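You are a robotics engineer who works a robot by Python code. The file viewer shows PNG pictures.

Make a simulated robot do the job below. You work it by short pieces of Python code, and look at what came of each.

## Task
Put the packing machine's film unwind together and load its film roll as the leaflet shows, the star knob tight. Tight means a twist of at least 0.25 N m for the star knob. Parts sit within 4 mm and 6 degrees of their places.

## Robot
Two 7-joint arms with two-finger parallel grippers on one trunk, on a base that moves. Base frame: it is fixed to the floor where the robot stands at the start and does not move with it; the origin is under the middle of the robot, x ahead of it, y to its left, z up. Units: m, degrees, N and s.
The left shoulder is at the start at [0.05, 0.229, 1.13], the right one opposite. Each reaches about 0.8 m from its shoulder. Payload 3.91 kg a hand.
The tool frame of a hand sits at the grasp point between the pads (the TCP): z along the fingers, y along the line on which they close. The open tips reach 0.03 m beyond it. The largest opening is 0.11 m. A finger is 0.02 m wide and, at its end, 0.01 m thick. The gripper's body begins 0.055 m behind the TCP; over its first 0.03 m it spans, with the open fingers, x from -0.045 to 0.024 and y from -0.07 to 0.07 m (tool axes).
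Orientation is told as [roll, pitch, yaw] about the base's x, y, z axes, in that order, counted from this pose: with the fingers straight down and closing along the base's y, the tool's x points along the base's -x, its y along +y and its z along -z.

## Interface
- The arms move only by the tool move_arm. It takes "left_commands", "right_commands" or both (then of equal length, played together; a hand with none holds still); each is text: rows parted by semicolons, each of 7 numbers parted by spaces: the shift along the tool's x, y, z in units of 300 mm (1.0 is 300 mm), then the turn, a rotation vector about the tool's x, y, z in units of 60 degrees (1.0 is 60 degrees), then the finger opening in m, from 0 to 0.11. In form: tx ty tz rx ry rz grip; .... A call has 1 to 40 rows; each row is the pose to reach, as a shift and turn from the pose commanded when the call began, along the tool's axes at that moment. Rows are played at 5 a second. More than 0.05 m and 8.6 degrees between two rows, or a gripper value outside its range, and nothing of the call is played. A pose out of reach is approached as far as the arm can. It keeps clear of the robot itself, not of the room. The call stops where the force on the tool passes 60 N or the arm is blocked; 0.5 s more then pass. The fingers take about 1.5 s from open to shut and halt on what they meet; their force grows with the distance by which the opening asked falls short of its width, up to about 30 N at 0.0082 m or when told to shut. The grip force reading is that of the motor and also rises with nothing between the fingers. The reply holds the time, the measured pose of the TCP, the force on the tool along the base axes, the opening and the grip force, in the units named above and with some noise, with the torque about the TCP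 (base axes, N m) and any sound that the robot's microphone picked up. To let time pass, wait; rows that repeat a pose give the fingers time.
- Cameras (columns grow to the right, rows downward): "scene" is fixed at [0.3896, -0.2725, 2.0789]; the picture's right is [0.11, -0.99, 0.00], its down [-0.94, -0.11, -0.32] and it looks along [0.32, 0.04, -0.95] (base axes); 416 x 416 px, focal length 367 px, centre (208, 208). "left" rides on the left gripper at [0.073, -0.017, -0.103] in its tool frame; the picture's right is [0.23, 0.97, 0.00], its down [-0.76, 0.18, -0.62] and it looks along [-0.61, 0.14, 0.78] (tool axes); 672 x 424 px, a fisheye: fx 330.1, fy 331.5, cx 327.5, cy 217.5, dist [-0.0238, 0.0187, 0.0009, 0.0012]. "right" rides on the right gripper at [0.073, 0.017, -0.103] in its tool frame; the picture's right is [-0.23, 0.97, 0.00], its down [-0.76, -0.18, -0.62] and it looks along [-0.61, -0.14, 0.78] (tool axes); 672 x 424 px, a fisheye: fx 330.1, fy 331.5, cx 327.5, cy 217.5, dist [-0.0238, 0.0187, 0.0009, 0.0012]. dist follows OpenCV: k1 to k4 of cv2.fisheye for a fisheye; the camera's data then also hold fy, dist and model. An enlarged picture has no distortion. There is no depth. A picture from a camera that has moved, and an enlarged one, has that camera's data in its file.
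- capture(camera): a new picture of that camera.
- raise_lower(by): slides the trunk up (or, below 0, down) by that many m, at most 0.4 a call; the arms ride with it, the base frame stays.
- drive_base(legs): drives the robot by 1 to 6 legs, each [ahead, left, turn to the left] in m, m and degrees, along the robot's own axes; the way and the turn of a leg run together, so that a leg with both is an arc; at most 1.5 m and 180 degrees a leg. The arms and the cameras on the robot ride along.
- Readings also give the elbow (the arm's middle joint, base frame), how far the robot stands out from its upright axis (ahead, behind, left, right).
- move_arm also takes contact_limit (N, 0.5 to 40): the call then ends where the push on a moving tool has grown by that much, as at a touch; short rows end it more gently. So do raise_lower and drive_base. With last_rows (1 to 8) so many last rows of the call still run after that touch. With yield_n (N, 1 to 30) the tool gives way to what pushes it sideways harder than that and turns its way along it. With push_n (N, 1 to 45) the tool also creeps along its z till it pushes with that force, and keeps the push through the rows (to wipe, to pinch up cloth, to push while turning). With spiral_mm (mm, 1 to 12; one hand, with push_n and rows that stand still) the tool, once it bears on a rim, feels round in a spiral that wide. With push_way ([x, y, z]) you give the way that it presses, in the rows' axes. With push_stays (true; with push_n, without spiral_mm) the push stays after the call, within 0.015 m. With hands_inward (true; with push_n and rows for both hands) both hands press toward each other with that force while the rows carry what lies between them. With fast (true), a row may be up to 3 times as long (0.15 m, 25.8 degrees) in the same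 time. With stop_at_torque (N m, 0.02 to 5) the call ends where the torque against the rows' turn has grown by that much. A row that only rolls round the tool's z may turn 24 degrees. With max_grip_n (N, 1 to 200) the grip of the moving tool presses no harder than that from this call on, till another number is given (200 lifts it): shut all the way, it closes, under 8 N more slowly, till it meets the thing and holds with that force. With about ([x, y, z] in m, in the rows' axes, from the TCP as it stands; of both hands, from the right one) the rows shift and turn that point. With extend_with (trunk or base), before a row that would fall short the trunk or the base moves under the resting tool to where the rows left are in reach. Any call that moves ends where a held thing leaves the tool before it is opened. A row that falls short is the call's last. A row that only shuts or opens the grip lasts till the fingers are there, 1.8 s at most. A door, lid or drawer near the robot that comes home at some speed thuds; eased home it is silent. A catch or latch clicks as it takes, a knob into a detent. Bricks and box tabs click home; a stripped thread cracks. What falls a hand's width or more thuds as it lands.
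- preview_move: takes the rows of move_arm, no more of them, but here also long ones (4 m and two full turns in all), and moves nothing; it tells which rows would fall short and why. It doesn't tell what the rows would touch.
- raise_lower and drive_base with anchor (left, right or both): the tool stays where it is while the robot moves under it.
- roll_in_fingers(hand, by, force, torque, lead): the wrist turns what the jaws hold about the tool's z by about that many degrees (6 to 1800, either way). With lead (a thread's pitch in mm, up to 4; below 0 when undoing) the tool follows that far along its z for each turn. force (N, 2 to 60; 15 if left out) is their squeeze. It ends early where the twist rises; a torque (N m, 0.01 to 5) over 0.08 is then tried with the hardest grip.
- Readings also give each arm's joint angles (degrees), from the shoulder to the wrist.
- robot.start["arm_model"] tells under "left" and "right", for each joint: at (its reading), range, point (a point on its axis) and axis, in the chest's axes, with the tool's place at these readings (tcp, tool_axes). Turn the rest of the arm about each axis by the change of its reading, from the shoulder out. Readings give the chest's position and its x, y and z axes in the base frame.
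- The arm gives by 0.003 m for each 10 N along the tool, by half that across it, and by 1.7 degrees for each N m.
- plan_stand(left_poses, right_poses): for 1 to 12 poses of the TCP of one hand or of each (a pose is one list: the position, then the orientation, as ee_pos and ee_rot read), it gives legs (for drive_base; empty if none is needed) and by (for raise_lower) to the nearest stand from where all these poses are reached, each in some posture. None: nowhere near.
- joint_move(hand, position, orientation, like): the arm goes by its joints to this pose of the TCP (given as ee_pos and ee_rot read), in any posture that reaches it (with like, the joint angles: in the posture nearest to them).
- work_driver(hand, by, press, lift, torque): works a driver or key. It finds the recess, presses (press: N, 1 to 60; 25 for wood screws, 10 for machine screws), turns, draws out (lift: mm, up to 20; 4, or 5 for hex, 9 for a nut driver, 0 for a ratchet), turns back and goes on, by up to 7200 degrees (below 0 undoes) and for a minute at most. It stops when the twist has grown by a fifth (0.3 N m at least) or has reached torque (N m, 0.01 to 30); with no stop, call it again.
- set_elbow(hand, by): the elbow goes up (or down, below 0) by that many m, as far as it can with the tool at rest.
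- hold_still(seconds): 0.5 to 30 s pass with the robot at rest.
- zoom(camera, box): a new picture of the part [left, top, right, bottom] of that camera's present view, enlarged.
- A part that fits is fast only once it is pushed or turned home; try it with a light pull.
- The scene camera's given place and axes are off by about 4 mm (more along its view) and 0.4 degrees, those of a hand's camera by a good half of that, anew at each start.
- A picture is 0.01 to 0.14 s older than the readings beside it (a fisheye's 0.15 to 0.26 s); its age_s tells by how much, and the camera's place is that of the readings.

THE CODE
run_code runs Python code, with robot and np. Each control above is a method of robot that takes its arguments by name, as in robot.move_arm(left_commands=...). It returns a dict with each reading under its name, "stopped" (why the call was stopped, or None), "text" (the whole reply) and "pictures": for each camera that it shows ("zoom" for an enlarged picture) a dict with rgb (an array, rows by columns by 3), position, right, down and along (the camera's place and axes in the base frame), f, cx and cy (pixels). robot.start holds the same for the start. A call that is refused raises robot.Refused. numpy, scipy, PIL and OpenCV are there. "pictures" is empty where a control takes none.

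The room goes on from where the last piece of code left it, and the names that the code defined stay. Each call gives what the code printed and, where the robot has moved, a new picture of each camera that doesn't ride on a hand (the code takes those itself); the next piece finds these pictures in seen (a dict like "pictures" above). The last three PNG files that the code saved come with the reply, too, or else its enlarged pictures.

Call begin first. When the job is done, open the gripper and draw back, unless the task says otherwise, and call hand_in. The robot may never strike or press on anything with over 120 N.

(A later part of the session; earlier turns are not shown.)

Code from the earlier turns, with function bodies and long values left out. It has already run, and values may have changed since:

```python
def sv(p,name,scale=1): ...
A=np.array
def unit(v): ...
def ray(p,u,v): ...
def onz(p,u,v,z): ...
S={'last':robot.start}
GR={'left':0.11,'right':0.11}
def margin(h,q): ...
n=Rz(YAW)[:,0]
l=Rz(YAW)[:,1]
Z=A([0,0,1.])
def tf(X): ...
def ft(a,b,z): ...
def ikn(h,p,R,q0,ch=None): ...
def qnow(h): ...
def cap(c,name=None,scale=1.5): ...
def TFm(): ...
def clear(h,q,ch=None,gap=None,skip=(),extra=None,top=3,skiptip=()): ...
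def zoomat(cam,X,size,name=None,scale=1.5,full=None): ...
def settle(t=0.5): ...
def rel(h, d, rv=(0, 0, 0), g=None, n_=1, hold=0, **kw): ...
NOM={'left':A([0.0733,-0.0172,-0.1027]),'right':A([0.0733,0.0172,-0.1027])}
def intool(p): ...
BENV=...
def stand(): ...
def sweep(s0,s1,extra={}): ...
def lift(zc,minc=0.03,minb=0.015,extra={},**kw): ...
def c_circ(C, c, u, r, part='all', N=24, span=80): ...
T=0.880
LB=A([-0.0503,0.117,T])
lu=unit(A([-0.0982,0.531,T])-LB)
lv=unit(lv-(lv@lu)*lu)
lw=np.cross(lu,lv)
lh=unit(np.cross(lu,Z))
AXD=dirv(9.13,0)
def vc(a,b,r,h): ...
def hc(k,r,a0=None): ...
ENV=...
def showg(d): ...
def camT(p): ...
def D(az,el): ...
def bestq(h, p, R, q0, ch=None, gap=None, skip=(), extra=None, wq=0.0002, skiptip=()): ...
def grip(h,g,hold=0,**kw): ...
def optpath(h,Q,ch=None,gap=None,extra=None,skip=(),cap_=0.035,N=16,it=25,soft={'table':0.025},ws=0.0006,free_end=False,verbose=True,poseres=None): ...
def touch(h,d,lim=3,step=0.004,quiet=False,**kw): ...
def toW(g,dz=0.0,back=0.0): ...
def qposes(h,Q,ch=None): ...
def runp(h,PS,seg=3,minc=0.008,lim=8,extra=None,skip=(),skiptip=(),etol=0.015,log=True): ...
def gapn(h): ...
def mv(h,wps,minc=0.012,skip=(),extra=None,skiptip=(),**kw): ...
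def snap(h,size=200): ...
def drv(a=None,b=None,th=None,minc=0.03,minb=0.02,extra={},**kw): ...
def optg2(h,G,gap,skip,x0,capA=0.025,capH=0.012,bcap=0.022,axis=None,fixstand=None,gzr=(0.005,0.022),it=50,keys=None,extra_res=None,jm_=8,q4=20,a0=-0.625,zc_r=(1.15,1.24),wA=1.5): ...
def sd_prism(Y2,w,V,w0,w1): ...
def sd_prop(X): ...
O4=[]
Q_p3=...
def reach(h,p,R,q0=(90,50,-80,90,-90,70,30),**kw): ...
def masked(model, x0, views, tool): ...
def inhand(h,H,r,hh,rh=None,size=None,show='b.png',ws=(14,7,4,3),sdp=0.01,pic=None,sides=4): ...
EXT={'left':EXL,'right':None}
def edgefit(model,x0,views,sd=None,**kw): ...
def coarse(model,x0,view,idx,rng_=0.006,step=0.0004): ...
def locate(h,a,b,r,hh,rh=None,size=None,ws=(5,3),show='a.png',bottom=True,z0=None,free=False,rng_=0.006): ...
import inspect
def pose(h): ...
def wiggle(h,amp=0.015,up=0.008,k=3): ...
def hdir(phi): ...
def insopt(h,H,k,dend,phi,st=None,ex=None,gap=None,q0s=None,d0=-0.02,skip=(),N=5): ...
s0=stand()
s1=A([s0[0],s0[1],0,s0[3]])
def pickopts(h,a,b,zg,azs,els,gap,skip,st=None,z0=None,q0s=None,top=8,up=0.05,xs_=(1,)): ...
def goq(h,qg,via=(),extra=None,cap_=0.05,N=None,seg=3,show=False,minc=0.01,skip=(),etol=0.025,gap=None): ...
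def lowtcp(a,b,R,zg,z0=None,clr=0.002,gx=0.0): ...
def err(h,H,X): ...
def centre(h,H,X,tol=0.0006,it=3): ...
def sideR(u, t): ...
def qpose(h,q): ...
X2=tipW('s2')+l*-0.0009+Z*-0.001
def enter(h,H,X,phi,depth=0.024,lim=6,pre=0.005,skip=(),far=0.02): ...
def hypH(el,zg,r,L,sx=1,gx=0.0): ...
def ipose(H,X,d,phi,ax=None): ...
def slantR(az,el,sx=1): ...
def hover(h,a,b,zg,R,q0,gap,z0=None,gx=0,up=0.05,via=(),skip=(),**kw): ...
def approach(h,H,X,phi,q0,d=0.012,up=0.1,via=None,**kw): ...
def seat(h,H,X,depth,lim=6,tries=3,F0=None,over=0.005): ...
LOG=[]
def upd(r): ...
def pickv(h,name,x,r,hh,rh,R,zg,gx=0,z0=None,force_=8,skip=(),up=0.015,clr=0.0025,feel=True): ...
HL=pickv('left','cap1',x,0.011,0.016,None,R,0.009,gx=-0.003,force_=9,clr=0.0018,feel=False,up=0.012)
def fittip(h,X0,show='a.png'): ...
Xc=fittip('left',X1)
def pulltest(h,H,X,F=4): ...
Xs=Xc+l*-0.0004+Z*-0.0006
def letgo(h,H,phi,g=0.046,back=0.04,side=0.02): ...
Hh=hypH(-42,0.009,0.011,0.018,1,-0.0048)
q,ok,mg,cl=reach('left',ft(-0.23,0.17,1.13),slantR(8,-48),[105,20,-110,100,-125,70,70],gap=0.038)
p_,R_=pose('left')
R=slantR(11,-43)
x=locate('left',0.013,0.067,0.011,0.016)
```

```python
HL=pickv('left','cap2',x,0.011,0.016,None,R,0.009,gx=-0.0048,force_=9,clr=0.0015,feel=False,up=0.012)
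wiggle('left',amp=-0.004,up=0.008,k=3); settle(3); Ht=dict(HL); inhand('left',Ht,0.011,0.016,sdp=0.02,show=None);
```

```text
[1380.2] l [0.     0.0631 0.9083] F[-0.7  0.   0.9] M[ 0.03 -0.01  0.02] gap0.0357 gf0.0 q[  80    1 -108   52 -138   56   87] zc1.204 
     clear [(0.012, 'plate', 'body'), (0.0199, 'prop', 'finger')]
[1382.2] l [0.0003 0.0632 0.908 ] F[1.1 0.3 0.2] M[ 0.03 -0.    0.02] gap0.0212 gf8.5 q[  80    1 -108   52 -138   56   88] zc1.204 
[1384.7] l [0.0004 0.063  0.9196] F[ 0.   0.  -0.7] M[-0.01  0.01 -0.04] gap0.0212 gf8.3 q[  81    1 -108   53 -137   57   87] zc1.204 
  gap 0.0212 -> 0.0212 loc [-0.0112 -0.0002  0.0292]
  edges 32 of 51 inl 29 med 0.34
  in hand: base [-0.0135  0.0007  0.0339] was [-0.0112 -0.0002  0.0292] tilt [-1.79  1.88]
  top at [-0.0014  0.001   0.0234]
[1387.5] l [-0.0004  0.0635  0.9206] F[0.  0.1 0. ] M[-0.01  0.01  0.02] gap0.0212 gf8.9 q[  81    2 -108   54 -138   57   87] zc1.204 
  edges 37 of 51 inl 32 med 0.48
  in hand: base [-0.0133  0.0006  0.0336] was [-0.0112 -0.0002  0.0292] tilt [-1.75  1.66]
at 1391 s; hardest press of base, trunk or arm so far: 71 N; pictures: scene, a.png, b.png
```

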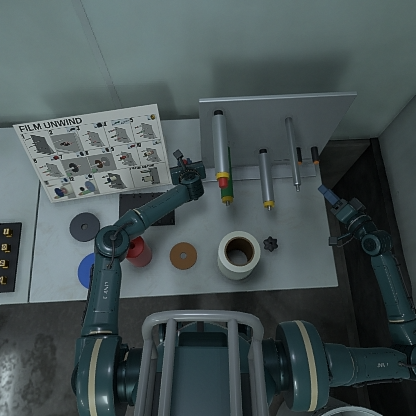

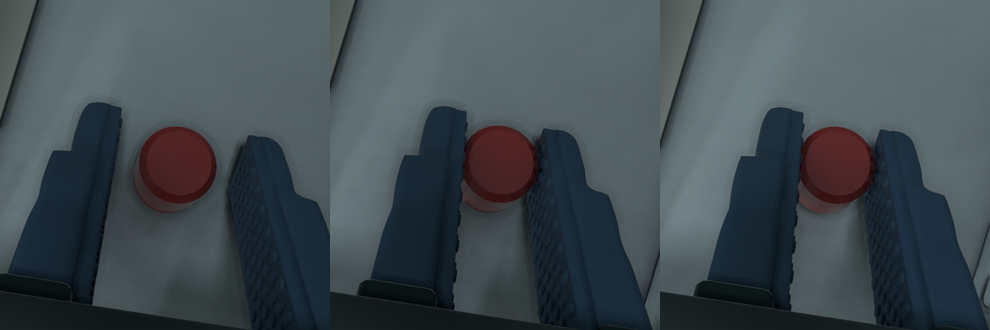

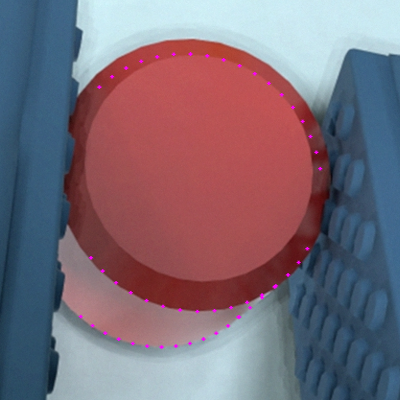

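```python
def incap(h,H,show='b.png'):
    up=H['R'].T@Z; up=unit(up*A([1,0,1])); p0,R=pose(h); p=zoomat(h,p0+R@(H['loc']+up*0.009),112); q=intool(p)
    def m(x,q,i):
        C=q['position']; b=x[:3]; return [c_circ(C,b+up*0.016,up,0.011,'all',40),c_circ(C,b+up*0.018,up,0.009,'all',30),c_circ(C,b,up,0.011,'near',20,70)]
    x0=A([H['loc'][0],0,H['loc'][2]]); views=[(p,q)]; mm=masked(m,x0,views,[(np.zeros(3),np.eye(3),gapn(h))])
    x=coarse(mm,x0,(p,q),(0,1),0.003,0.0002); x=edgefit(mm,x,views,sd=[.002,.001,.002],ws=(6,4,3),show=show,w_=320,gain=2.2,minedge=0.03)
    H['base']=x; H['ax']=-up; H['L']=0.018; print('  cap base',x,'was',H['loc']); return H
incap('left',HL); EXT['left']=([HL['base']-HL['ax']*0.009],0.014)
o=insopt('left',HL,'s2',0.0125,22,skip=('cB','rB'),N=3,d0=-0.04,q0s=[[116,6,-108,120,-125,67,-42]]); print(o)
p_,R_=pose('left'); mv('left',[(p_+Z*0.025,R_),(p_+Z*0.06-D(8,0)*0.10,R_)],extra=EXT['left'],quiet=True,step=0.012,minc=0.008)
approach('left',HL,X2+hdir(22)*0.026,22,o[4],d=0.015,up=0,minc=0.014,etol=0.02)
print(gapn('left')); sv(snap('left',150),'c.png',0.7)
```

```text
edges 56 of 68 inl 55 med 0.19
  cap base [-0.0092  0.0001  0.0288] was [-0.0112 -0.0002  0.0292]
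(0.072, (0.0248, 'roll', 'tip'), (0.0728, 's2', 'body'), 26, array([ 117,    4, -109,  118, -124,   68,  -44]), array([ 115,    6, -111,  110, -123,   61,  -52]))
  path 12 worst 0.034 rB body 1
[1403.5] l [-0.2726 -0.04    1.1263] F[ 0.3 -0.9  0.5] M[ 0.04 -0.01  0.03] gap0.0212 gf8.5 q[ 122   10 -106  120 -117   66  -49] zc1.204 
0.0212
at 1406 s; hardest press of base, trunk or arm so far: 71 N; pictures: scene, b.png, c.png
```

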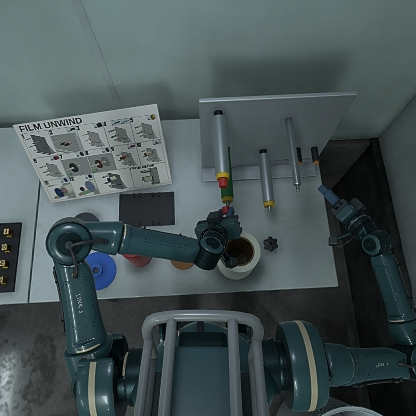

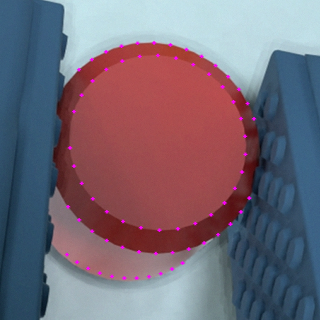

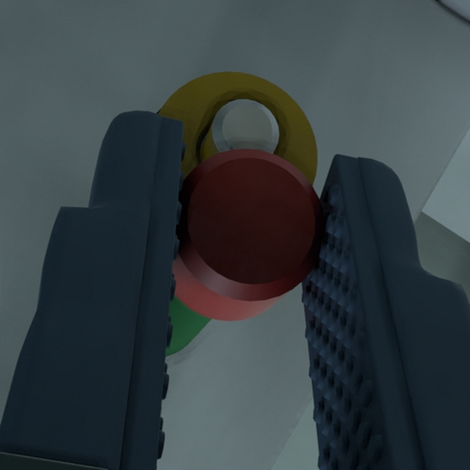

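```python
HL['base']=HL['base']+unit(HL['base']-NOM['left'])*0.0012
mv('left',ipose(HL,X2+hdir(22)*0.031,0.015,22),quiet=True)
Xc=fittip('left',X2)
mv('left',ipose(HL,Xc,0.008,22),quiet=True,minc=0.005,step=0.006,contact_limit=4)
r=seat('left',HL,Xc,0.0125,lim=5)
def home(h,H,X):
    n0=len(LOG); grip(h,0.0,max_grip_n=18); r=touch(h,AXD*0.012,lim=13,step=0.001); print(err(h,H,X)); return any(x[3] for x in LOG[n0:])
if err('left',HL,Xc)[0]>7: print(home('left',HL,Xc))
zoomat('scene',Xc,60,'b.png',1)
```

```text
edges 33 of 38 inl 33 med 0.33
  tip off (b,z) mm [ 0.69 -0.04]
   centred [-7.2 -0.3  0.6]
[1414.1] l [-0.2346 -0.058   1.0851] F[ 1.1 -2.9  0.1] M[-0.01 -0.03 -0.03] gap0.0212 gf9.2 q[ 115    6 -110  112 -124   63  -51] zc1.204 STOP stopped in row 7 (left hand): the force on the tool changed by as much as was asked; the commanded p
    [ 0.4 -0.9  1.3]
   chamfer, side force [-0.  -4.7 -0.1]
[1417.6] l [-0.2245 -0.0581  1.0842] F[-2.1 -2.5  0.2] M[-0.05  0.03 -0.08] gap0.0212 gf8.2 q[ 115    6 -110  110 -123   62  -52] zc1.204 STOP stopped in row 9 (left hand): the force on the tool changed by as much as was asked; the commanded p
    [10.5 -0.9  0.3]
[1418.0] l [-0.2246 -0.0582  1.0841] F[-2.6 -2.8 -0.2] M[-0.02  0.03 -0.06] gap0.0207 gf17.1 q[ 115    6 -110  110 -124   62  -52] zc1.204 
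  !! 1420.6 ['heard: snap']
[1420.6] l [-0.2245 -0.0583  1.0842] F[-4.7 -2.2  2. ] M[-0.03 -0.07  0.05] gap0.0207 gf17.6 q[ 115    6 -110  110 -123   61  -53] zc1.205 STOP stopped in row 10 (left hand): the force on the tool changed by as much as was asked; the commanded  heard: snap
[10.5 -1.2  0.4]
True
at 1421 s; hardest press of base, trunk or arm so far: 71 N; pictures: scene, a.png, b.png
```

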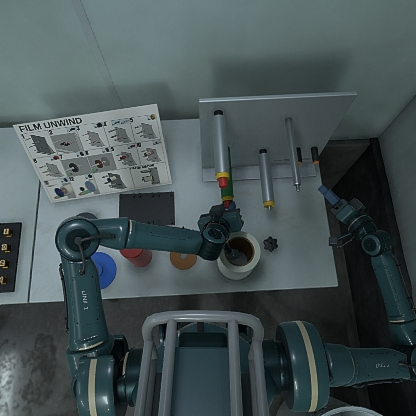

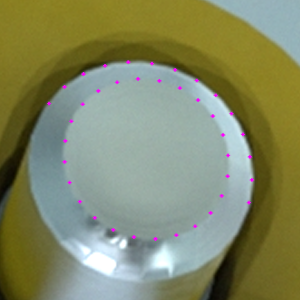

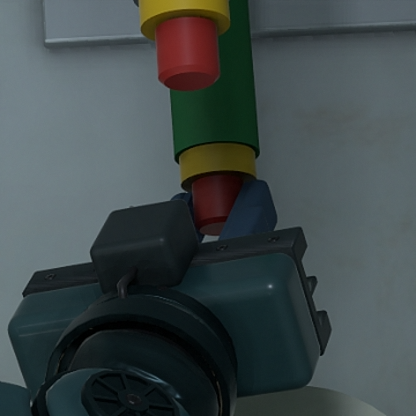

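```python
rel('left',-l*0.001); letgo('left',HL,22,g=0.038,back=0.05); ENV['kB']=hc('s2',0.011,-0.215)
zoomat('scene',Xc,60,'b.png',0.8)
KF=[k for k in ENV if k not in ('self',)]
g0=O4[3]; G3=[0.175,0.249,T+0.009]
for gzr in ((0.018,0.026),):
    for a0_ in (-0.638,):
        g3=optg2('left',G3,0.036,('cap3',),np.r_[g0['st'],g0['q']],keys=KF,gzr=gzr,a0=a0_); showg(g3); print(g3['p'])
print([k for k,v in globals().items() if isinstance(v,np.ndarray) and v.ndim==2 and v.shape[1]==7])
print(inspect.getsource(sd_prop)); print(LB,lu,lh,lw,lv); print(list(BENV))
```

```text
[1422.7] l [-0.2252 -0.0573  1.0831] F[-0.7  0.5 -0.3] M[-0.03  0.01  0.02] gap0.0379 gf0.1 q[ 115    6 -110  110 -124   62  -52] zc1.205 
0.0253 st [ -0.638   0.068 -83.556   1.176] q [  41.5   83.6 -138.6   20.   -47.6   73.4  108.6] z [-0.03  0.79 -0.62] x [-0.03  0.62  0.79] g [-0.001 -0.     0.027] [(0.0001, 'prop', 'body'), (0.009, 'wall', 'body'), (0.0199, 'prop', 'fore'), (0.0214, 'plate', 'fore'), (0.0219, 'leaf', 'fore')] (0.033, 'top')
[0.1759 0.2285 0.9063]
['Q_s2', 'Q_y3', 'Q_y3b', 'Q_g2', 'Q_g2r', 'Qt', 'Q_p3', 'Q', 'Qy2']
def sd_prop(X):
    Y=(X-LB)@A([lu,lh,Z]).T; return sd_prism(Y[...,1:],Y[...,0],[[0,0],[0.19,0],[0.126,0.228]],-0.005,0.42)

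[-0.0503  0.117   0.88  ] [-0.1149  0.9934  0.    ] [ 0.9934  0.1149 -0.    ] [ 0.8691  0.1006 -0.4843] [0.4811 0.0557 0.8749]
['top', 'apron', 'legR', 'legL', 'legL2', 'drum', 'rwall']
at 1425 s; hardest press of base, trunk or arm so far: 71 N; pictures: scene, b.png
```

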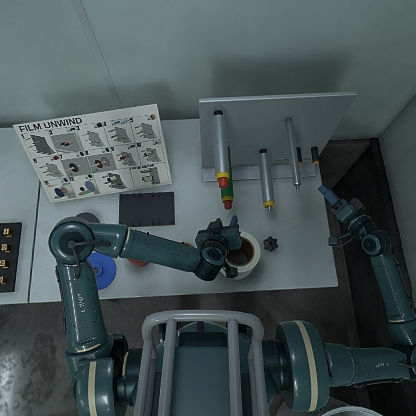

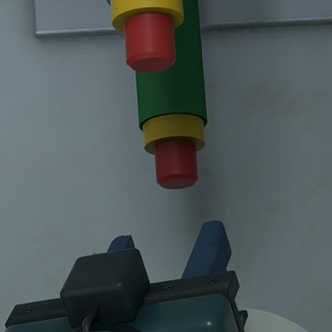

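```python
print([ (o['st'],o['q']) for o in O4]); print(Q_p3.round().astype(int))
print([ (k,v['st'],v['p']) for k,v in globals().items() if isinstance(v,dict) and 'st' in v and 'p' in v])
g3=optg2('left',[0.181,0.249,T+0.009],0.044,('cap3',),np.r_[g0['st'],g0['q']],keys=KF,gzr=(0.018,0.026),a0=-0.638,q4=22); showg(g3); print(g3['p'])
p=zoomat('scene',ft(0.12,0.2,T),130,'a.png',1.2)
```

```text
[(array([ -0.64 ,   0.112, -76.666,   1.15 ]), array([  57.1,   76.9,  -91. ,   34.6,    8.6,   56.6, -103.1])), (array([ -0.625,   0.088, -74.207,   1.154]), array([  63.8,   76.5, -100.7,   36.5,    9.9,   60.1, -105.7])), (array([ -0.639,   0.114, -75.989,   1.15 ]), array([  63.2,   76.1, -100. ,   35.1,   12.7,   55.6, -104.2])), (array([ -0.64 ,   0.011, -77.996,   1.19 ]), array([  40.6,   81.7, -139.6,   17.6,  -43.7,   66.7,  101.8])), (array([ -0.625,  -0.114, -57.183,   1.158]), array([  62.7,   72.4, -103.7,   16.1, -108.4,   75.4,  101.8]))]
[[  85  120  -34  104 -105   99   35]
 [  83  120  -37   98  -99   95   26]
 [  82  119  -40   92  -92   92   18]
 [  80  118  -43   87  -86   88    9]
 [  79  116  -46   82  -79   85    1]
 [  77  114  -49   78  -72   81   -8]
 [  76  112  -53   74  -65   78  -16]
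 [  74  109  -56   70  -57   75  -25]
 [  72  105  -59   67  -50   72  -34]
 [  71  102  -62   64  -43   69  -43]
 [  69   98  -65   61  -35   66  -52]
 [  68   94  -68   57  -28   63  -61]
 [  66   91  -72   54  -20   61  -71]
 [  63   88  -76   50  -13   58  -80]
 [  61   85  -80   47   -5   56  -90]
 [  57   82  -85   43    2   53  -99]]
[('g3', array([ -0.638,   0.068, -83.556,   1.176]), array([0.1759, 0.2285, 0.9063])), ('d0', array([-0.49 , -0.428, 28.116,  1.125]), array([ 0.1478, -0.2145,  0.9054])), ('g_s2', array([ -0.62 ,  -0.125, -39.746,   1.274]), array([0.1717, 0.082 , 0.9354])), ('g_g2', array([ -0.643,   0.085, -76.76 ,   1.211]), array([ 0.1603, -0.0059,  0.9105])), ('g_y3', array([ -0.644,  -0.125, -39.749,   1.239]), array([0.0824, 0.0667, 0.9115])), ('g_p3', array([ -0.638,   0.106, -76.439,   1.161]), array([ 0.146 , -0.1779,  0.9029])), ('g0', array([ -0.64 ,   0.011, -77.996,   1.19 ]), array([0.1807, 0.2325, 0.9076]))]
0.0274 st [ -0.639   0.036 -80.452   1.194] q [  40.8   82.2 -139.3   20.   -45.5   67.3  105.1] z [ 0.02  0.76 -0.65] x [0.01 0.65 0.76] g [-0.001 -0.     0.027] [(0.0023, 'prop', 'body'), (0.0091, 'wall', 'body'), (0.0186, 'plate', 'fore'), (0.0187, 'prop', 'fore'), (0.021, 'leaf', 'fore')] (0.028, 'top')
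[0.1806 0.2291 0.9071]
at 1425 s; hardest press of base, trunk or arm so far: 71 N; pictures: a.png
```

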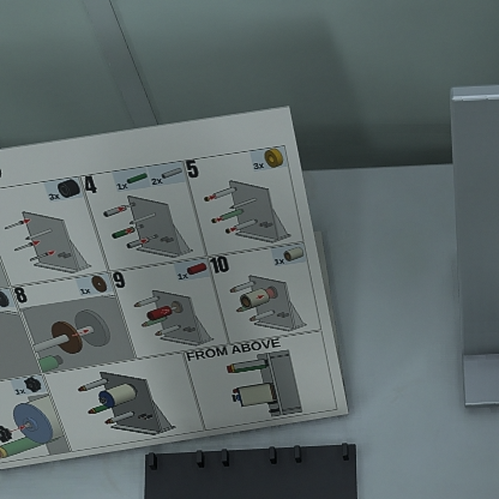

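```python
p_,R_=pose('left'); mv('left',(p_-n*0.015+l*0.07+Z*0.03,R_),quiet=True)
goq('left',[88,120,-36,104,-105,90,35],minc=0.03)
print(qnow('right').round())
goq('right',[10,60,-15,132,50,-45,70],minc=0.03,N=6)
s0=stand(); s1=A([-0.70,0.036,s0[2],1.2]); s2=A([-0.70,0.036,-80.4,1.2]); s3=A([-0.639,0.036,-80.4,1.2])
print(sweep(s0,s1,{}),sweep(s1,s2,{}),sweep(s2,s3,{}),sep='\n')
```

```text
path 12 worst 0.072 self wrist 1
[1443.0] l [-0.4907  0.6916  1.3602] F[ 0.4 -0.2 -0.4] M[-0.03  0.01 -0.02] gap0.0379 gf0.0 q[  85  120  -33  102 -104   90   35] zc1.198 
[-20.  66.  22. 111.  98. -31.  27.]
  path 6 worst -0.006 s3 tip 5
0 [-0.187 -0.369  1.054] z [ 0.8  0.4 -0.3] x [-0.5  0.7 -0.5] [-20  66  22 111  98 -31  27] 0.099 sensB tip
1 [-0.202 -0.321  1.06 ] z [ 0.8  0.4 -0.4] x [-0.6  0.5 -0.6] [-16  69  19 119  82 -38  39] 0.084 rC tip
2 [-0.214 -0.29   1.067] z [ 0.8  0.4 -0.5] x [-0.6  0.4 -0.6] [-12  71  15 127  69 -43  50] 0.06 main body
3 [-0.219 -0.268  1.075] z [ 0.8  0.3 -0.5] x [-0.6  0.4 -0.7] [ -6  70   9 131  59 -46  58] 0.049 main body
4 [-0.216 -0.238  1.079] z [ 0.8  0.4 -0.4] x [-0.6  0.5 -0.7] [  2  67   0 133  53 -47  64] 0.044 rC tip
5 [-0.219 -0.179  1.038] z [ 0.7  0.5 -0.4] x [-0.7  0.5 -0.5] [ 10  60 -15 132  50 -45  70] -0.006 s3 tip
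Traceback (most recent call last):
  File "code232", line 4, in <module>
    goq('right',[10,60,-15,132,50,-45,70],minc=0.03,N=6)
    ~~~^^^^^^^^^^^^^^^^^^^^^^^^^^^^^^^^^^^^^^^^^^^^^^^^^
  File "code159", line 7, in goq
    if Dd.min()<minc: showpath(h,Q,None,gap,extra,skip); raise RuntimeError('path')
                                                         ^^^^^^^^^^^^^^^^^^^^^^^^^^
RuntimeError: path
at 1443 s; hardest press of base, trunk or arm so far: 71 N; pictures: scene
```

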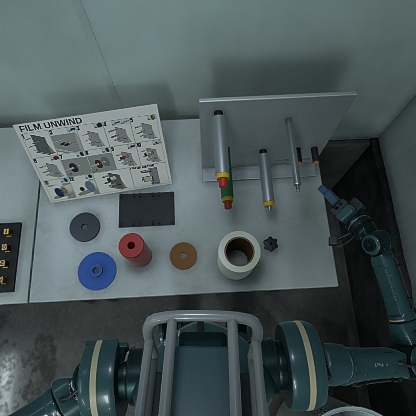

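```python
q,ok,mg,cl=reach('right',ft(-0.36,-0.33,1.08),slantR(70,-70,-1),[40,90,-45,125,95,-75,-30],gap=0.046); print(q.round(),ok,mg,cl)
goq('right',q,minc=0.03)
s0=stand(); s1=A([-0.70,0.036,s0[2],1.2]); s2=A([-0.70,0.036,-80.4,1.2]); s3=A([-0.639,0.036,-80.4,1.2])
print(sweep(s0,s1,{}),sweep(s1,s2,{}),sweep(s2,s3,{}),sep='\n'); print([l_ for l_ in S['last']['text'].split('\n') if 'stands out' in l_])
```

```text
[ 45. 105. -39. 126. 117. -75. -46.] True 18 (0.1419, 'main', 'body')
  path 10 worst 0.057 cC tip 3
[1451.1] r [-0.3591 -0.3298  1.0802] F[ 0.6 -0.2  0.4] M[ 0.04 -0.02  0.03] gap0.0463 gf0.0 q[-55  80  69 126 107 -90 -40] zc1.208  right hand out of reach, approached as far as the arm can: row 1
  q off by [-100.  -25.  108.    0.  -10.  -14.    6.]
((0.1407, 'main', 'body', 'right'), (0.1479, 'roll', 'chest'))
((0.034, 'plate', 'tip', 'left'), (0.0817, 'roll', 'shoulder'))
((0.034, 'plate', 'tip', 'left'), (0.026, 'top', 'hip'))
['stands out: [0.369, 0.295, 0.704, 0.599]']
at 1451 s; hardest press of base, trunk or arm so far: 71 N; pictures: scene
```

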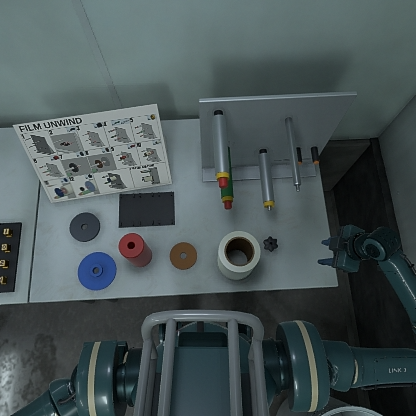

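```python
p_,R_=pose('left'); mv('left',(p_+Z*0.04,R_),quiet=True)
drv(a=-0.70,b=0.036); drv(th=-80.4)
s=stand(); print(s)
drv(a=-0.641,b=0.036,minb=0.02); lift(1.194)
print(stand(),tf(pose('left')[0]),tf(pose('right')[0]))
g3=optg2('left',[0.183,0.249,T+0.009],0.048,('cap3',),np.r_[stand(),g3['q']],keys=KF,gzr=(0.018,0.026),fixstand=stand(),q4=20); showg(g3); print(g3['p'])
```

```text
stand [-0.7014  0.0357  0.7294  1.2071] None sweep ((0.1407, 'main', 'body', 'right'), (0.1477, 'roll', 'chest')) []
stand [ -0.6996   0.0343 -80.1882   1.2079] None sweep ((0.082, 'plate', 'tip', 'left'), (0.0861, 'top', 'hip')) []
[ -0.6996   0.0343 -80.1882   1.2079]
stand [ -0.6402   0.0373 -80.1809   1.2083] None sweep ((0.0835, 'plate', 'tip', 'left'), (0.0263, 'top', 'hip')) []
stand [ -0.6404   0.0367 -80.1809   1.1939] None sweep ((0.0857, 'plate', 'tip', 'left'), (0.0255, 'top', 'hip'))
[ -0.6404   0.0367 -80.1809   1.1939] [ 0.0459 -0.0436  1.3868] [-0.9413 -0.3353  1.0663]
0.0262 st [ -0.64    0.037 -80.181   1.194] q [  46.5   83.2 -139.1   23.3  -54.4   66.   107.4] z [ 0.05  0.78 -0.63] x [0.04 0.63 0.78] g [-0.001 -0.     0.027] [(0.0011, 'prop', 'body'), (0.0091, 'wall', 'body'), (0.0191, 'prop', 'fore'), (0.0205, 'plate', 'fore'), (0.0211, 'leaf', 'fore')] (0.03, 'top')
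[0.1819 0.2287 0.9066]
at 1459 s; hardest press of base, trunk or arm so far: 71 N; pictures: scene
```

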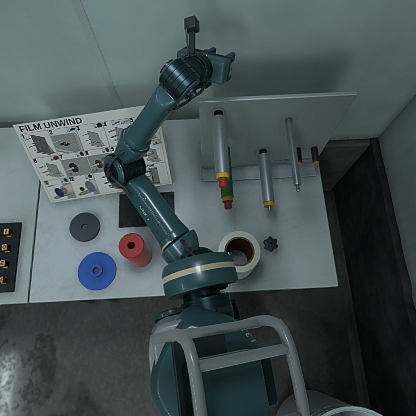

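```python
pg,Rg=toW(g3); q=g3['q'].copy(); QL=[]
for dz in (0,0.02,0.05,0.09,0.14,0.2,0.26):
    da=min(dz,0.1)*-0.0; q,ok=bestq('left',pg+Z*dz+n*da,Rg,q,gap=0.048,skip=('cap3',),skiptip=('table',),wq=0.0006); QL.append(q.copy()); print(dz,ok,q.round(),round(margin('left',q)),clear('left',q,gap=0.048,skip=('cap3',),skiptip=('table',),top=4))
print(qnow('left').round())
Q=optpath('left',[qnow('left'),QL[-1]],cap_=0.04,N=14,it=15,gap=0.048)
```

```text
0 True [  37.   84. -123.   23.  -62.   67.  108.] 21 [(0.001, 'prop', 'body'), (0.0092, 'wall', 'body'), (0.0179, 'leaf', 'fore'), (0.0257, 'plate', 'fore')]
0.02 True [  46.   89. -121.   29.  -74.   70.  111.] 26 [(0.0066, 'prop', 'body'), (0.009, 'wall', 'body'), (0.012, 'leaf', 'fore'), (0.0369, 'plate', 'fore')]
0.05 True [  53.   96. -113.   35.  -89.   75.  112.] 33 [(0.0041, 'leaf', 'fore'), (0.0045, 'prop', 'fore'), (0.0091, 'wall', 'body'), (0.0529, 'plate', 'fore')]
0.09 True [  56.  101. -101.   40. -100.   81.  111.] 34 [(-0.0008, 'leaf', 'fore'), (0.0091, 'wall', 'body'), (0.0178, 'prop', 'fore'), (0.0661, 'plate', 'fore')]
0.14 True [  55.  106.  -89.   43. -109.   88.  107.] 27 [(0.0093, 'wall', 'body'), (0.0139, 'leaf', 'fore'), (0.0389, 'prop', 'body'), (0.074, 'kA', 'upper')]
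0.2 True [  51.  109.  -75.   43. -115.   95.  102.] 20 [(0.0092, 'wall', 'body'), (0.0224, 'leaf', 'body'), (0.0552, 'prop', 'body'), (0.0765, 'kA', 'upper')]
0.26 True [  44.  110.  -60.   39. -121.   99.   94.] 16 [(0.0093, 'wall', 'body'), (0.0484, 'leaf', 'body'), (0.0729, 'kA', 'upper'), (0.0746, 'plate', 'fore')]
[  78.  117.  -22.   98. -105.   95.   33.]
0 [ 0.045 -0.044  1.386] z [ 0.7 -0.5 -0.5] x [ 0.5 -0.1  0.8] [  78  117  -22   98 -105   95   33] 0.084 plate tip
1 [ 0.075 -0.011  1.363] z [ 0.7 -0.3 -0.6] x [ 0.7 -0.   0.8] [  76  119  -26   92 -106   96   37] 0.074 plate plug
2 [0.099 0.027 1.341] z [ 0.7 -0.2 -0.7] x [0.7 0.1 0.7] [  74  122  -29   87 -107   98   42] 0.067 plate plug
3 [0.116 0.07  1.322] z [ 0.6 -0.  -0.8] x [0.8 0.2 0.6] [  71  125  -33   82 -109   99   47] 0.068 plate plug
4 [0.126 0.114 1.306] z [ 0.6  0.1 -0.8] x [0.7 0.4 0.6] [  69  127  -36   76 -110  100   51] 0.084 wall tip
5 [0.129 0.159 1.294] z [ 0.5  0.2 -0.8] x [0.7 0.5 0.5] [  66  129  -39   71 -111  102   56] 0.077 wall tip
6 [0.128 0.201 1.286] z [ 0.4  0.3 -0.9] x [0.6 0.6 0.5] [  64  130  -42   66 -112  103   61] 0.075 wall tip
7 [0.123 0.238 1.28 ] z [ 0.3  0.4 -0.8] x [0.4 0.7 0.5] [  61  131  -46   61 -114  104   66] 0.077 wall tip
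8 [0.118 0.268 1.276] z [ 0.2  0.5 -0.8] x [0.3 0.8 0.5] [  58  131  -49   57 -115  105   70] 0.082 wall tip
9 [0.115 0.289 1.272] z [ 0.2  0.6 -0.8] x [0.2 0.8 0.6] [  56  131  -51   52 -116  105   75] 0.08 wall body
10 [0.118 0.299 1.264] z [ 0.1  0.6 -0.8] x [0.1 0.8 0.6] [  53  129  -54   48 -117  105   80] 0.075 wall body
11 [0.129 0.295 1.249] z [ 0.   0.7 -0.7] x [0.  0.7 0.7] [  50  125  -56   44 -119  104   85] 0.062 wall body
12 [0.151 0.273 1.22 ] z [ 0.   0.7 -0.7] x [-0.   0.7  0.7] [  47  119  -58   41 -120  103   89] 0.039 wall body
13 [0.182 0.229 1.167] z [ 0.   0.8 -0.6] x [0.  0.6 0.8] [  44  110  -60   39 -121   99   94] 0.009 wall body
at 1459 s; hardest press of base, trunk or arm so far: 71 N; pictures: none, as the robot has not moved
```

```python
qh,ok=ikn('left',pg+Z*0.025+n*0.001,Rg,g3['q']); print(qh.round(),ok,clear('left',qh,gap=0.048,skip=('cap3',),top=5))
best=None
for by in np.linspace(-25,10,8):
    q_,ok=ikn('left',pg+Z*0.025+n*0.001,Rg,g3['q']+A([by,0,-by*0.0,0,0,0,0])*2); c_=clear('left',q_,gap=0.048,skip=('cap3',),top=6); print(q_.round(),ok,[x for x in c_ if x[2]=='fore'])
Q=optpath('left',[qnow('left'),[55,112,-70,55,-105,92,80],[50,100,-105,38,-88,78,100],qh],cap_=0.025,N=22,it=30,gap=0.048,skip=('cap3',),soft={'table':0.02,'wall':0.005})
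```

```text
[  63.   90. -135.   29.  -75.   70.  110.] True [(0.008, 'wall', 'body'), (0.0089, 'prop', 'body'), (0.0112, 'leaf', 'fore'), (0.0258, 'table', 'tip'), (0.0385, 'plate', 'fore')]
[  43.   90. -115.   30.  -76.   70.  111.] True [(0.0109, 'leaf', 'fore'), (0.0389, 'plate', 'fore')]
[  48.   90. -120.   29.  -75.   70.  110.] True [(0.0111, 'leaf', 'fore'), (0.0386, 'plate', 'fore')]
[  52.   90. -125.   29.  -75.   70.  110.] True [(0.0111, 'leaf', 'fore'), (0.0386, 'plate', 'fore')]
[  56.   90. -129.   29.  -76.   70.  110.] True [(0.0111, 'leaf', 'fore'), (0.0387, 'plate', 'fore')]
[  60.   90. -132.   29.  -76.   70.  110.] True [(0.0111, 'leaf', 'fore'), (0.0387, 'plate', 'fore')]
[  63.   90. -135.   29.  -75.   70.  110.] True [(0.0112, 'leaf', 'fore'), (0.0385, 'plate', 'fore')]
[  67.   90. -139.   29.  -75.   70.  110.] True [(0.0111, 'leaf', 'fore'), (0.0386, 'plate', 'fore')]
[  70.   90. -142.   29.  -75.   70.  110.] True [(0.0112, 'leaf', 'fore'), (0.0384, 'plate', 'fore')]
0 [ 0.045 -0.044  1.386] z [ 0.7 -0.5 -0.5] x [ 0.5 -0.1  0.8] [  78  117  -22   98 -105   95   33] 0.084 plate tip
1 [ 0.073 -0.046  1.353] z [ 0.7 -0.4 -0.6] x [ 0.7 -0.1  0.8] [  76  116  -27   93 -105   94   38] 0.063 plate plug
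2 [ 0.099 -0.042  1.318] z [ 0.6 -0.3 -0.7] x [ 0.7 -0.   0.7] [  74  116  -32   89 -105   94   43] 0.042 plate plug
3 [ 0.121 -0.033  1.281] z [ 0.6 -0.2 -0.8] x [0.8 0.1 0.6] [  72  116  -37   84 -105   94   47] 0.038 plate plug
4 [ 0.14  -0.02   1.245] z [ 0.5 -0.1 -0.8] x [0.8 0.2 0.5] [  70  116  -42   79 -105   93   52] 0.039 plate plug
5 [ 0.154 -0.002  1.21 ] z [ 0.5 -0.  -0.9] x [0.9 0.3 0.4] [  67  115  -46   75 -104   93   57] 0.035 plate fore
6 [0.164 0.019 1.177] z [ 0.4  0.1 -0.9] x [0.8 0.4 0.4] [  65  115  -51   71 -104   93   61] 0.026 plate fore
7 [0.171 0.04  1.147] z [ 0.3  0.2 -0.9] x [0.8 0.5 0.4] [  63  114  -56   68 -103   92   65] 0.024 plate fore
8 [0.174 0.061 1.119] z [ 0.3  0.3 -0.9] x [0.8 0.5 0.4] [  60  114  -60   65 -103   92   68] 0.026 plate fore
9 [0.174 0.082 1.095] z [ 0.2  0.4 -0.9] x [0.7 0.5 0.4] [  57  113  -65   63 -103   92   72] 0.028 wall cam
10 [0.173 0.104 1.075] z [ 0.2  0.5 -0.9] x [0.7 0.6 0.5] [  54  111  -69   61 -104   92   74] 0.028 wall cam
11 [0.171 0.127 1.059] z [ 0.1  0.6 -0.8] x [0.7 0.5 0.5] [  51  110  -73   59 -106   92   77] 0.026 wall body
12 [0.169 0.153 1.05 ] z [ 0.1  0.7 -0.7] x [0.6 0.5 0.6] [  48  108  -77   56 -108   93   80] 0.025 wall body
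13 [0.166 0.179 1.048] z [ 0.1  0.8 -0.5] x [0.6 0.4 0.7] [  46  105  -81   53 -112   95   83] 0.024 leaf body
14 [0.163 0.206 1.056] z [ 0.   0.9 -0.4] x [0.5 0.3 0.8] [  43  103  -85   49 -117   98   86] 0.024 leaf body
15 [0.158 0.229 1.073] z [-0.1  1.  -0.2] x [0.4 0.2 0.9] [  42  100  -89   44 -121  102   91] 0.022 wall body
16 [0.153 0.242 1.087] z [-0.1  1.  -0. ] x [0.3 0.1 0.9] [  42   96  -95   38 -124  105   97] 0.021 wall body
17 [0.152 0.245 1.093] z [-0.1  1.   0.1] x [ 0.2 -0.1  1. ] [  43   92 -102   31 -124  106  103] 0.02 wall body
18 [0.15  0.249 1.093] z [-0.2  1.   0.1] x [ 0.1 -0.1  1. ] [  46   89 -110   26 -120  105  108] 0.02 wall body
19 [0.153 0.255 1.072] z [-0.2  1.   0. ] x [ 0.1 -0.   1. ] [  49   88 -120   24 -110  100  111] 0.019 wall body
20 [0.164 0.255 1.015] z [-0.1  1.  -0.2] x [0.  0.2 1. ] [  55   88 -128   25  -95   89  112] 0.015 wall body
21 [0.183 0.229 0.932] z [ 0.   0.8 -0.6] x [0.  0.6 0.8] [  63   90 -135   29  -75   70  110] 0.008 wall body
at 1459 s; hardest press of base, trunk or arm so far: 71 N; pictures: none, as the robot has not moved
```

```python
q=g3['q'].copy(); LINE=[]
for dz in (0,0.015,0.03,0.05,0.075,0.1,0.13,0.16,0.2,0.25,0.3):
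    bst=None
    for db in np.arange(0,-0.081,-0.008) if dz>0 else [0]:
        if LINE and abs(db-LINE[-1][1])>max(0.0081,(dz-LINE[-1][0])*0.7): continue
        da=-min(0.14*max(dz-0.03,0),0.02)+ (0.002 if dz<0.04 else 0)
        p=pg+Z*dz+l*db+n*da; q_,ok=ikn('left',p,Rg,q)
        if not ok: continue
        c_=clear('left',q_,gap=0.048,skip=('cap3','table'),top=8); cf=min([x for x in c_ if x[2] in('fore','elbow','upper','wrist')]+[(1,)]); sc=min(cf[0],0.03)+0.02*db
        if bst is None or sc>bst[0]: bst=(sc,db,da,q_,c_[:4],p)
    q=bst[3]; LINE.append((dz,bst[1],bst[2],q,bst[5])); print(dz,round(bst[1],3),round(bst[2],3),q.round(),round(margin('left',q)),bst[4])
```

```text
0 0 0.002 [  43.   82. -139.   21.  -51.   66.  106.] 8 [(0.0028, 'prop', 'body'), (0.0073, 'wall', 'body'), (0.0184, 'plate', 'fore'), (0.0224, 'leaf', 'fore')]
0.015 -0.008 0.002 [  58.   86. -139.   26.  -67.   69.  109.] 8 [(0.0063, 'prop', 'body'), (0.007, 'wall', 'body'), (0.0223, 'leaf', 'fore'), (0.0249, 'plate', 'fore')]
0.03 -0.016 0.002 [  69.   91. -134.   31.  -83.   74.  112.] 13 [(0.007, 'wall', 'body'), (0.0095, 'prop', 'body'), (0.0198, 'leaf', 'fore'), (0.0345, 'plate', 'fore')]
0.05 -0.024 -0.003 [  77.   97. -121.   38. -102.   81.  115.] 26 [(0.0093, 'prop', 'body'), (0.0119, 'wall', 'body'), (0.014, 'leaf', 'fore'), (0.0486, 'plate', 'fore')]
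0.075 -0.04 -0.006 [  78.  100. -110.   44. -113.   89.  115.] 26 [(0.0109, 'prop', 'body'), (0.0154, 'wall', 'body'), (0.0213, 'leaf', 'fore'), (0.048, 'plate', 'fore')]
0.1 -0.056 -0.01 [  78.  102. -101.   48. -119.   95.  115.] 20 [(0.0175, 'prop', 'body'), (0.019, 'wall', 'body'), (0.029, 'leaf', 'cam'), (0.0426, 'plate', 'fore')]
0.13 -0.04 -0.014 [  77.  106.  -94.   52. -124.   99.  111.] 16 [(0.0184, 'prop', 'body'), (0.0198, 'leaf', 'body'), (0.0232, 'wall', 'body'), (0.0569, 'plate', 'fore')]
0.16 -0.024 -0.018 [  76.  110.  -88.   54. -128.  102.  108.] 13 [(0.0053, 'leaf', 'body'), (0.0242, 'prop', 'body'), (0.0274, 'wall', 'body'), (0.0692, 'plate', 'fore')]
0.2 0.0 -0.02 [  74.  113.  -80.   54. -131.  104.  102.] 11 [(0.0032, 'leaf', 'body'), (0.0293, 'wall', 'body'), (0.0368, 'prop', 'body'), (0.0861, 'plate', 'fore')]
0.25 0.0 -0.02 [  68.  113.  -68.   51. -136.  108.   96.] 7 [(0.0292, 'wall', 'body'), (0.0297, 'leaf', 'body'), (0.0713, 'prop', 'tip'), (0.0847, 'plate', 'fore')]
0.3 0.0 -0.02 [  60.  111.  -53.   46. -141.  110.   88.] 5 [(0.0292, 'wall', 'body'), (0.0559, 'leaf', 'tip'), (0.0808, 'plate', 'fore'), (0.0861, 'kA', 'upper')]
at 1459 s; hardest press of base, trunk or arm so far: 71 N; pictures: none, as the robot has not moved
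```

```python
GR['left']=0.048
Q3a=optpath('left',[Q[0],Q[4],Q[8],Q[10]],cap_=0.03,N=11,it=15,gap=0.048,skip=('cap3',))
runp('left',qposes('left',Q3a)[1:],seg=1,lim=None,etol=0.012,minc=0.012)
cap('left','b.png',1.5)
```

```text
0 [ 0.045 -0.044  1.386] z [ 0.7 -0.5 -0.5] x [ 0.5 -0.1  0.8] [  78  117  -22   98 -105   95   33] 0.084 plate tip
1 [ 0.071 -0.041  1.355] z [ 0.7 -0.4 -0.6] x [ 0.6 -0.1  0.8] [  76  117  -27   94 -105   94   37] 0.065 plate plug
2 [ 0.095 -0.034  1.323] z [ 0.6 -0.3 -0.7] x [ 0.7 -0.   0.7] [  74  117  -32   89 -105   94   41] 0.045 plate plug
3 [ 0.116 -0.022  1.29 ] z [ 0.6 -0.2 -0.8] x [0.8 0.1 0.6] [  72  118  -36   85 -105   94   46] 0.038 plate plug
4 [ 0.134 -0.007  1.257] z [ 0.5 -0.1 -0.8] x [0.8 0.2 0.5] [  70  118  -41   81 -104   94   50] 0.038 plate plug
5 [0.148 0.011 1.224] z [ 0.5 -0.  -0.9] x [0.8 0.3 0.5] [  68  118  -45   77 -104   94   54] 0.042 plate plug
6 [0.159 0.03  1.192] z [ 0.4  0.1 -0.9] x [0.8 0.3 0.4] [  65  117  -50   73 -104   93   58] 0.037 plate fore
7 [0.166 0.05  1.161] z [ 0.4  0.2 -0.9] x [0.8 0.4 0.4] [  63  116  -55   70 -104   93   63] 0.03 plate fore
8 [0.171 0.068 1.131] z [ 0.3  0.3 -0.9] x [0.8 0.5 0.4] [  60  115  -59   67 -104   93   67] 0.029 plate fore
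9 [0.173 0.085 1.102] z [ 0.2  0.4 -0.9] x [0.7 0.5 0.4] [  57  113  -64   64 -104   92   71] 0.03 wall cam
10 [0.173 0.104 1.075] z [ 0.2  0.5 -0.9] x [0.7 0.6 0.5] [  54  111  -69   61 -104   92   74] 0.028 wall cam
0 [ 0.071 -0.042  1.354] (0.0637, 'plate', 'plug') zc 1.194 
1 [ 0.097 -0.034  1.324] (0.0448, 'plate', 'plug') zc 1.194 
2 [ 0.115 -0.021  1.29 ] (0.0376, 'plate', 'plug') zc 1.193 
3 [ 0.135 -0.008  1.256] (0.0394, 'plate', 'plug') zc 1.195  elbow [-0.006  0.006  0.014]->[-0.    -0.001 -0.004]
4 [0.148 0.01  1.227] (0.0503, 'plate', 'fore') zc 1.194 
5 [0.158 0.032 1.191] (0.0352, 'plate', 'fore') zc 1.194 
6 [0.166 0.048 1.161] (0.0283, 'plate', 'fore') zc 1.194 
7 [0.172 0.068 1.131] (0.0296, 'plate', 'fore') zc 1.194 
8 [0.171 0.085 1.101] (0.0318, 'wall', 'cam') zc 1.192 
9 [0.172 0.105 1.075] (0.0269, 'wall', 'cam') zc 1.192 
[1469.3] l [0.1722 0.1052 1.0752] F[-0.4  0.3  0. ] M[0.03 0.04 0.02] gap0.048 gf0.2 q[  60  111  -70   60 -108   94   73] zc1.192
at 1469 s; hardest press of base, trunk or arm so far: 71 N; pictures: scene, b.png
```

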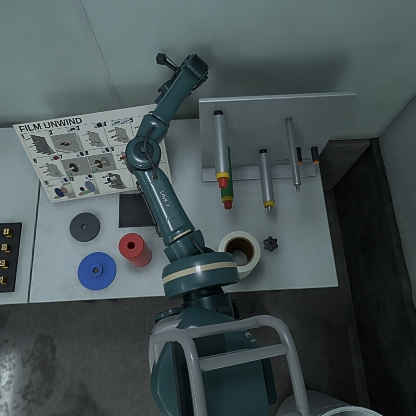

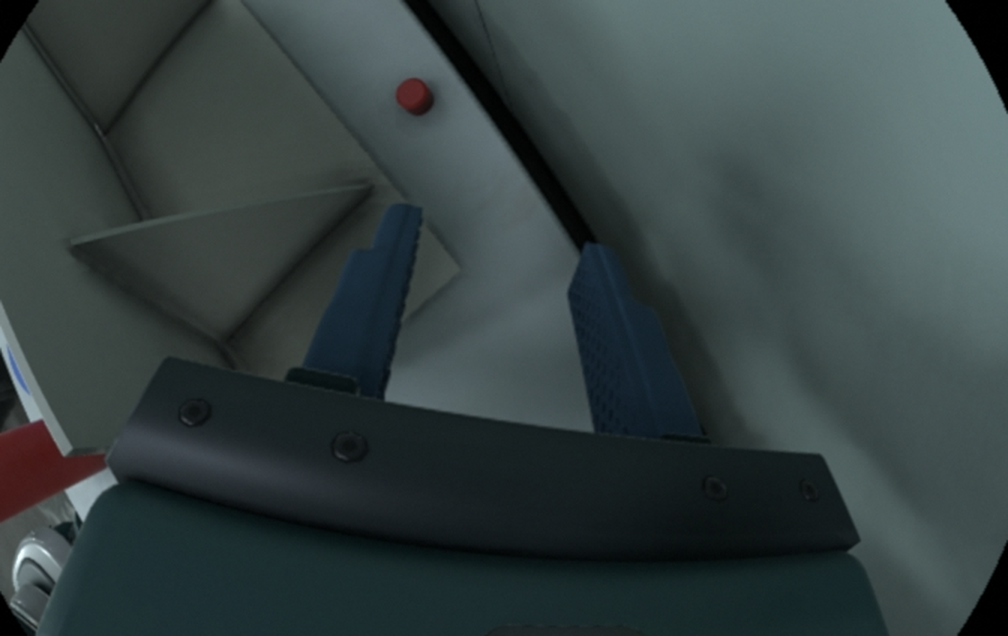

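```python
f=cap('left'); fq=camT(f)
for nm,uv,z_ in [('rib tip',(372,186),T+0.003),('rib front',(226,343),T+0.003),('sheet corner',(461,268),T+0.002),('sheet far',(245,5),T+0.002),('rib2 base a',(106,134),T+0.003),('rib2 base b',(210,3),T+0.003),('table edge',(578,245),T),('table edge2',(404,3),T),('cap',(414,94),T+0.018)]:
    X=onz(fq,uv[0]/1.5,uv[1]/1.5,z_); t_=tf(X); print(nm,t_,'leaflet coords',((t_-LB)@A([lu,lh]).T).round(3))
o_,d_=ray(fq,72/1.5,243/1.5); o_=tf(o_); d_=TFm().T@d_
for u_ in (0.07,0.08,0.09): t=(u_-(o_-LB)@lu)/(d_@lu); X=o_+t*d_; print(u_,X,((X-LB)@A([lu,lh,Z]).T).round(3))
x3=locate('left',0.175,0.249,0.011,0.016)
```

```text
rib tip [0.1144 0.2181 0.883 ] leaflet coords [0.082 0.175]
rib front [-0.0551  0.194   0.883 ] leaflet coords [0.077 0.004]
sheet corner [0.1361 0.1374 0.882 ] leaflet coords [-0.001  0.188]
sheet far [0.1    0.4301 0.882 ] leaflet coords [0.294 0.185]
rib2 base a [-0.0868  0.4464  0.883 ] leaflet coords [0.331 0.002]
rib2 base b [0.0732 0.4639 0.883 ] leaflet coords [0.33  0.163]
table edge [0.208  0.1098 0.88  ] leaflet coords [-0.037  0.256]
table edge2 [0.2042 0.3275 0.88  ] leaflet coords [0.18  0.277]
cap [0.1735 0.2493 0.898 ] leaflet coords [0.106 0.237]
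0.07 [0.0672 0.2011 1.0953] [0.07  0.126 0.215]
0.08 [0.0555 0.2098 1.0855] [0.08  0.116 0.205]
0.09 [0.0437 0.2185 1.0757] [0.09  0.105 0.196]
  edges 40 of 58 inl 39 med 0.14
  located [0.1721 0.2504 0.011  0.896  0.88   0.005 ]
at 1470 s; hardest press of base, trunk or arm so far: 71 N; pictures: scene, a.png
```

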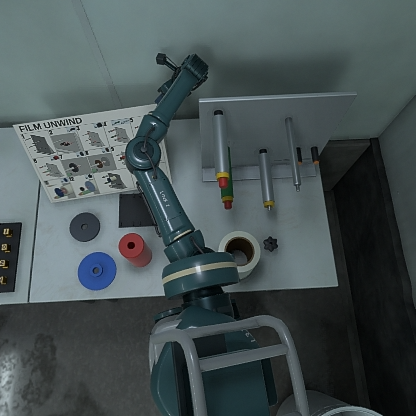

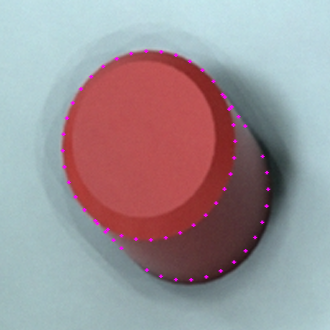

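```python
def prop2(X):
    Y=(X-LB)@A([lu,lh,Z]).T; tr=[[0,0],[0.18,0],[0.122,0.215]]
    return np.minimum(np.minimum(sd_prism(Y[...,1:],Y[...,0],tr,0.074,0.09),sd_prism(Y[...,1:],Y[...,0],tr,0.32,0.34)),sd_prism(Y[...,1:],Y[...,0],[[0,-0.01],[0.19,-0.01],[0.19,0.003],[0,0.003]],-0.003,0.42))
ENV['prop']=prop2; ENV['cap3']=vc(x3[0],x3[1],0.011,0.018)
g3=optg2('left',[x3[0],x3[1],T+0.009],0.038,('cap3',),np.r_[stand(),g3['q']],keys=KF,gzr=(0.02,0.026),fixstand=stand(),q4=24); showg(g3); print(g3['p'])
for el in (-38,-42):
  for az in (85,90,95):
    R=slantR(az,el); p,gz=lowtcp(x3[0],x3[1],R,T+0.009,gx=-0.0048,clr=0.0015); q,ok=ikn('left',p,R,g3['q']); print(el,az,ok,q.round(),clear('left',q,gap=0.038,skip=('cap3',),skiptip=('table',),top=4))
```

```text
0.02 st [ -0.64    0.037 -80.181   1.192] q [  44.8   84.3 -130.7   26.1  -64.1   69.4  112.8] z [ 0.01  0.81 -0.59] x [0.01 0.59 0.81] g [-0.001  0.     0.027] [(0.0168, 'prop', 'tip'), (0.0177, 'wall', 'body'), (0.0214, 'leaf', 'fore'), (0.0229, 'plate', 'fore'), (0.0238, 'table', 'plug')] (0.03, 'top')
[0.1718 0.2294 0.9057]
-38 85 True [  54.   92. -127.   37.  -79.   67.  116.] [(0.0045, 'leaf', 'fore'), (0.0133, 'prop', 'body'), (0.0212, 'wall', 'body'), (0.0282, 'table', 'plug')]
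-38 90 True [  43.   85. -130.   25.  -60.   69.  111.] [(0.016, 'leaf', 'fore'), (0.0171, 'wall', 'body'), (0.0174, 'prop', 'tip'), (0.0269, 'plate', 'fore')]
-38 95 False [  23.   77. -128.    7.  -39.   76.  105.] [(0.0132, 'wall', 'body'), (0.0134, 'prop', 'tip'), (0.0195, 'leaf', 'fore'), (0.0212, 'plate', 'fore')]
-42 85 True [  54.   94. -126.   38.  -77.   66.  114.] [(-0.0048, 'leaf', 'fore'), (0.0144, 'prop', 'body'), (0.0208, 'wall', 'body'), (0.0344, 'table', 'plug')]
-42 90 True [  45.   87. -129.   27.  -60.   68.  109.] [(0.0063, 'leaf', 'fore'), (0.017, 'wall', 'body'), (0.0174, 'prop', 'tip'), (0.0345, 'table', 'plug')]
-42 95 False [  21.   78. -127.    7.  -34.   75.  102.] [(0.0113, 'wall', 'body'), (0.0121, 'leaf', 'fore'), (0.0149, 'prop', 'tip'), (0.0273, 'plate', 'fore')]
at 1470 s; hardest press of base, trunk or arm so far: 71 N; pictures: none, as the robot has not moved
```

```python
R=slantR(89,-35); pg,gz=lowtcp(x3[0],x3[1],R,T+0.009,gx=-0.0055,clr=0.0015); q,ok=ikn('left',pg,R,g3['q']); print(q.round(),ok,gz)
QL=[]
for dz in (0.028,0.05,0.075,0.105):
    q,ok=ikn('left',pg+Z*dz-l*dz*0.6,R,q); QL.append(q.copy()); print(dz,ok,q.round(),clear('left',q,gap=0.038,skip=('cap3',),top=4))
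GR['left']=0.038
Q3b=optpath('left',[qnow('left'),QL[-1]],cap_=0.025,N=5,it=15,gap=0.04,skip=('cap3',))
Q3c=np.vstack([Q3b[1:],QL[-2::-1]])
runp('left',qposes('left',Q3c),seg=1,lim=4,etol=0.008,minc=0.008,skip=('cap3',))
x3=locate('left',x3[0],x3[1],0.011,0.016); cap('left','b.png',1.0)
```

```text
[  44.   84. -131.   26.  -64.   69.  113.] True 0.023350815063181127
0.028 True [  61.   91. -126.   34.  -87.   77.  117.] [(0.0177, 'wall', 'body'), (0.0202, 'leaf', 'fore'), (0.0299, 'prop', 'finger'), (0.0302, 'table', 'tip')]
0.05 True [  67.   95. -117.   38. -100.   83.  118.] [(0.0177, 'wall', 'body'), (0.0223, 'leaf', 'fore'), (0.036, 'prop', 'finger'), (0.0392, 'plate', 'fore')]
0.075 True [  70.   98. -108.   42. -110.   90.  117.] [(0.0177, 'wall', 'body'), (0.029, 'leaf', 'fore'), (0.0386, 'plate', 'fore'), (0.0429, 'prop', 'tip')]
0.105 True [  72.   99.  -99.   45. -118.   97.  116.] [(0.0179, 'wall', 'body'), (0.03, 'leaf', 'cam'), (0.0334, 'plate', 'fore'), (0.0535, 'prop', 'tip')]
0 [0.174 0.106 1.075] z [ 0.2  0.5 -0.9] x [0.7 0.6 0.5] [  60  111  -70   60 -108   94   73] 0.027 wall cam
1 [0.166 0.129 1.048] z [ 0.1  0.6 -0.8] x [0.6 0.6 0.5] [  63  108  -78   57 -110   96   84] 0.026 wall body
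2 [0.161 0.148 1.028] z [ 0.   0.7 -0.7] x [0.4 0.7 0.6] [  66  106  -86   54 -112   98   95] 0.025 wall body
3 [0.162 0.163 1.016] z [ 0.   0.8 -0.7] x [0.2 0.6 0.7] [  68  103  -93   50 -115   98  105] 0.024 wall body
4 [0.172 0.171 1.012] z [ 0.   0.8 -0.6] x [0.  0.6 0.8] [  72   99  -99   45 -118   97  116] 0.018 wall body
0 [0.167 0.13  1.048] (0.0251, 'wall', 'body') zc 1.192 
1 [0.162 0.148 1.028] (0.0251, 'wall', 'body') zc 1.192  elbow [-0.002  0.003 -0.011]->[-0.001  0.001 -0.   ]
2 [0.161 0.162 1.015] (0.0232, 'wall', 'body') zc 1.192 
3 [0.172 0.171 1.012] (0.0169, 'wall', 'body') zc 1.192 
4 [0.173 0.189 0.983] (0.0179, 'wall', 'body') zc 1.192 
5 [0.171 0.206 0.957] (0.0173, 'wall', 'body') zc 1.192 
6 [0.172 0.218 0.934] (0.0166, 'wall', 'body') zc 1.192 
[1481.0] l [0.1717 0.2177 0.9343] F[0.8 0.2 0.6] M[ 0.01  0.02 -0.01] gap0.0377 gf0.0 q[  51   90 -117   33  -85   76  116] zc1.192 
  edges 40 of 58 inl 31 med 0.51
  located [0.174  0.2509 0.011  0.896  0.88   0.005 ]
at 1482 s; hardest press of base, trunk or arm so far: 71 N; pictures: scene, a.png, b.png
```

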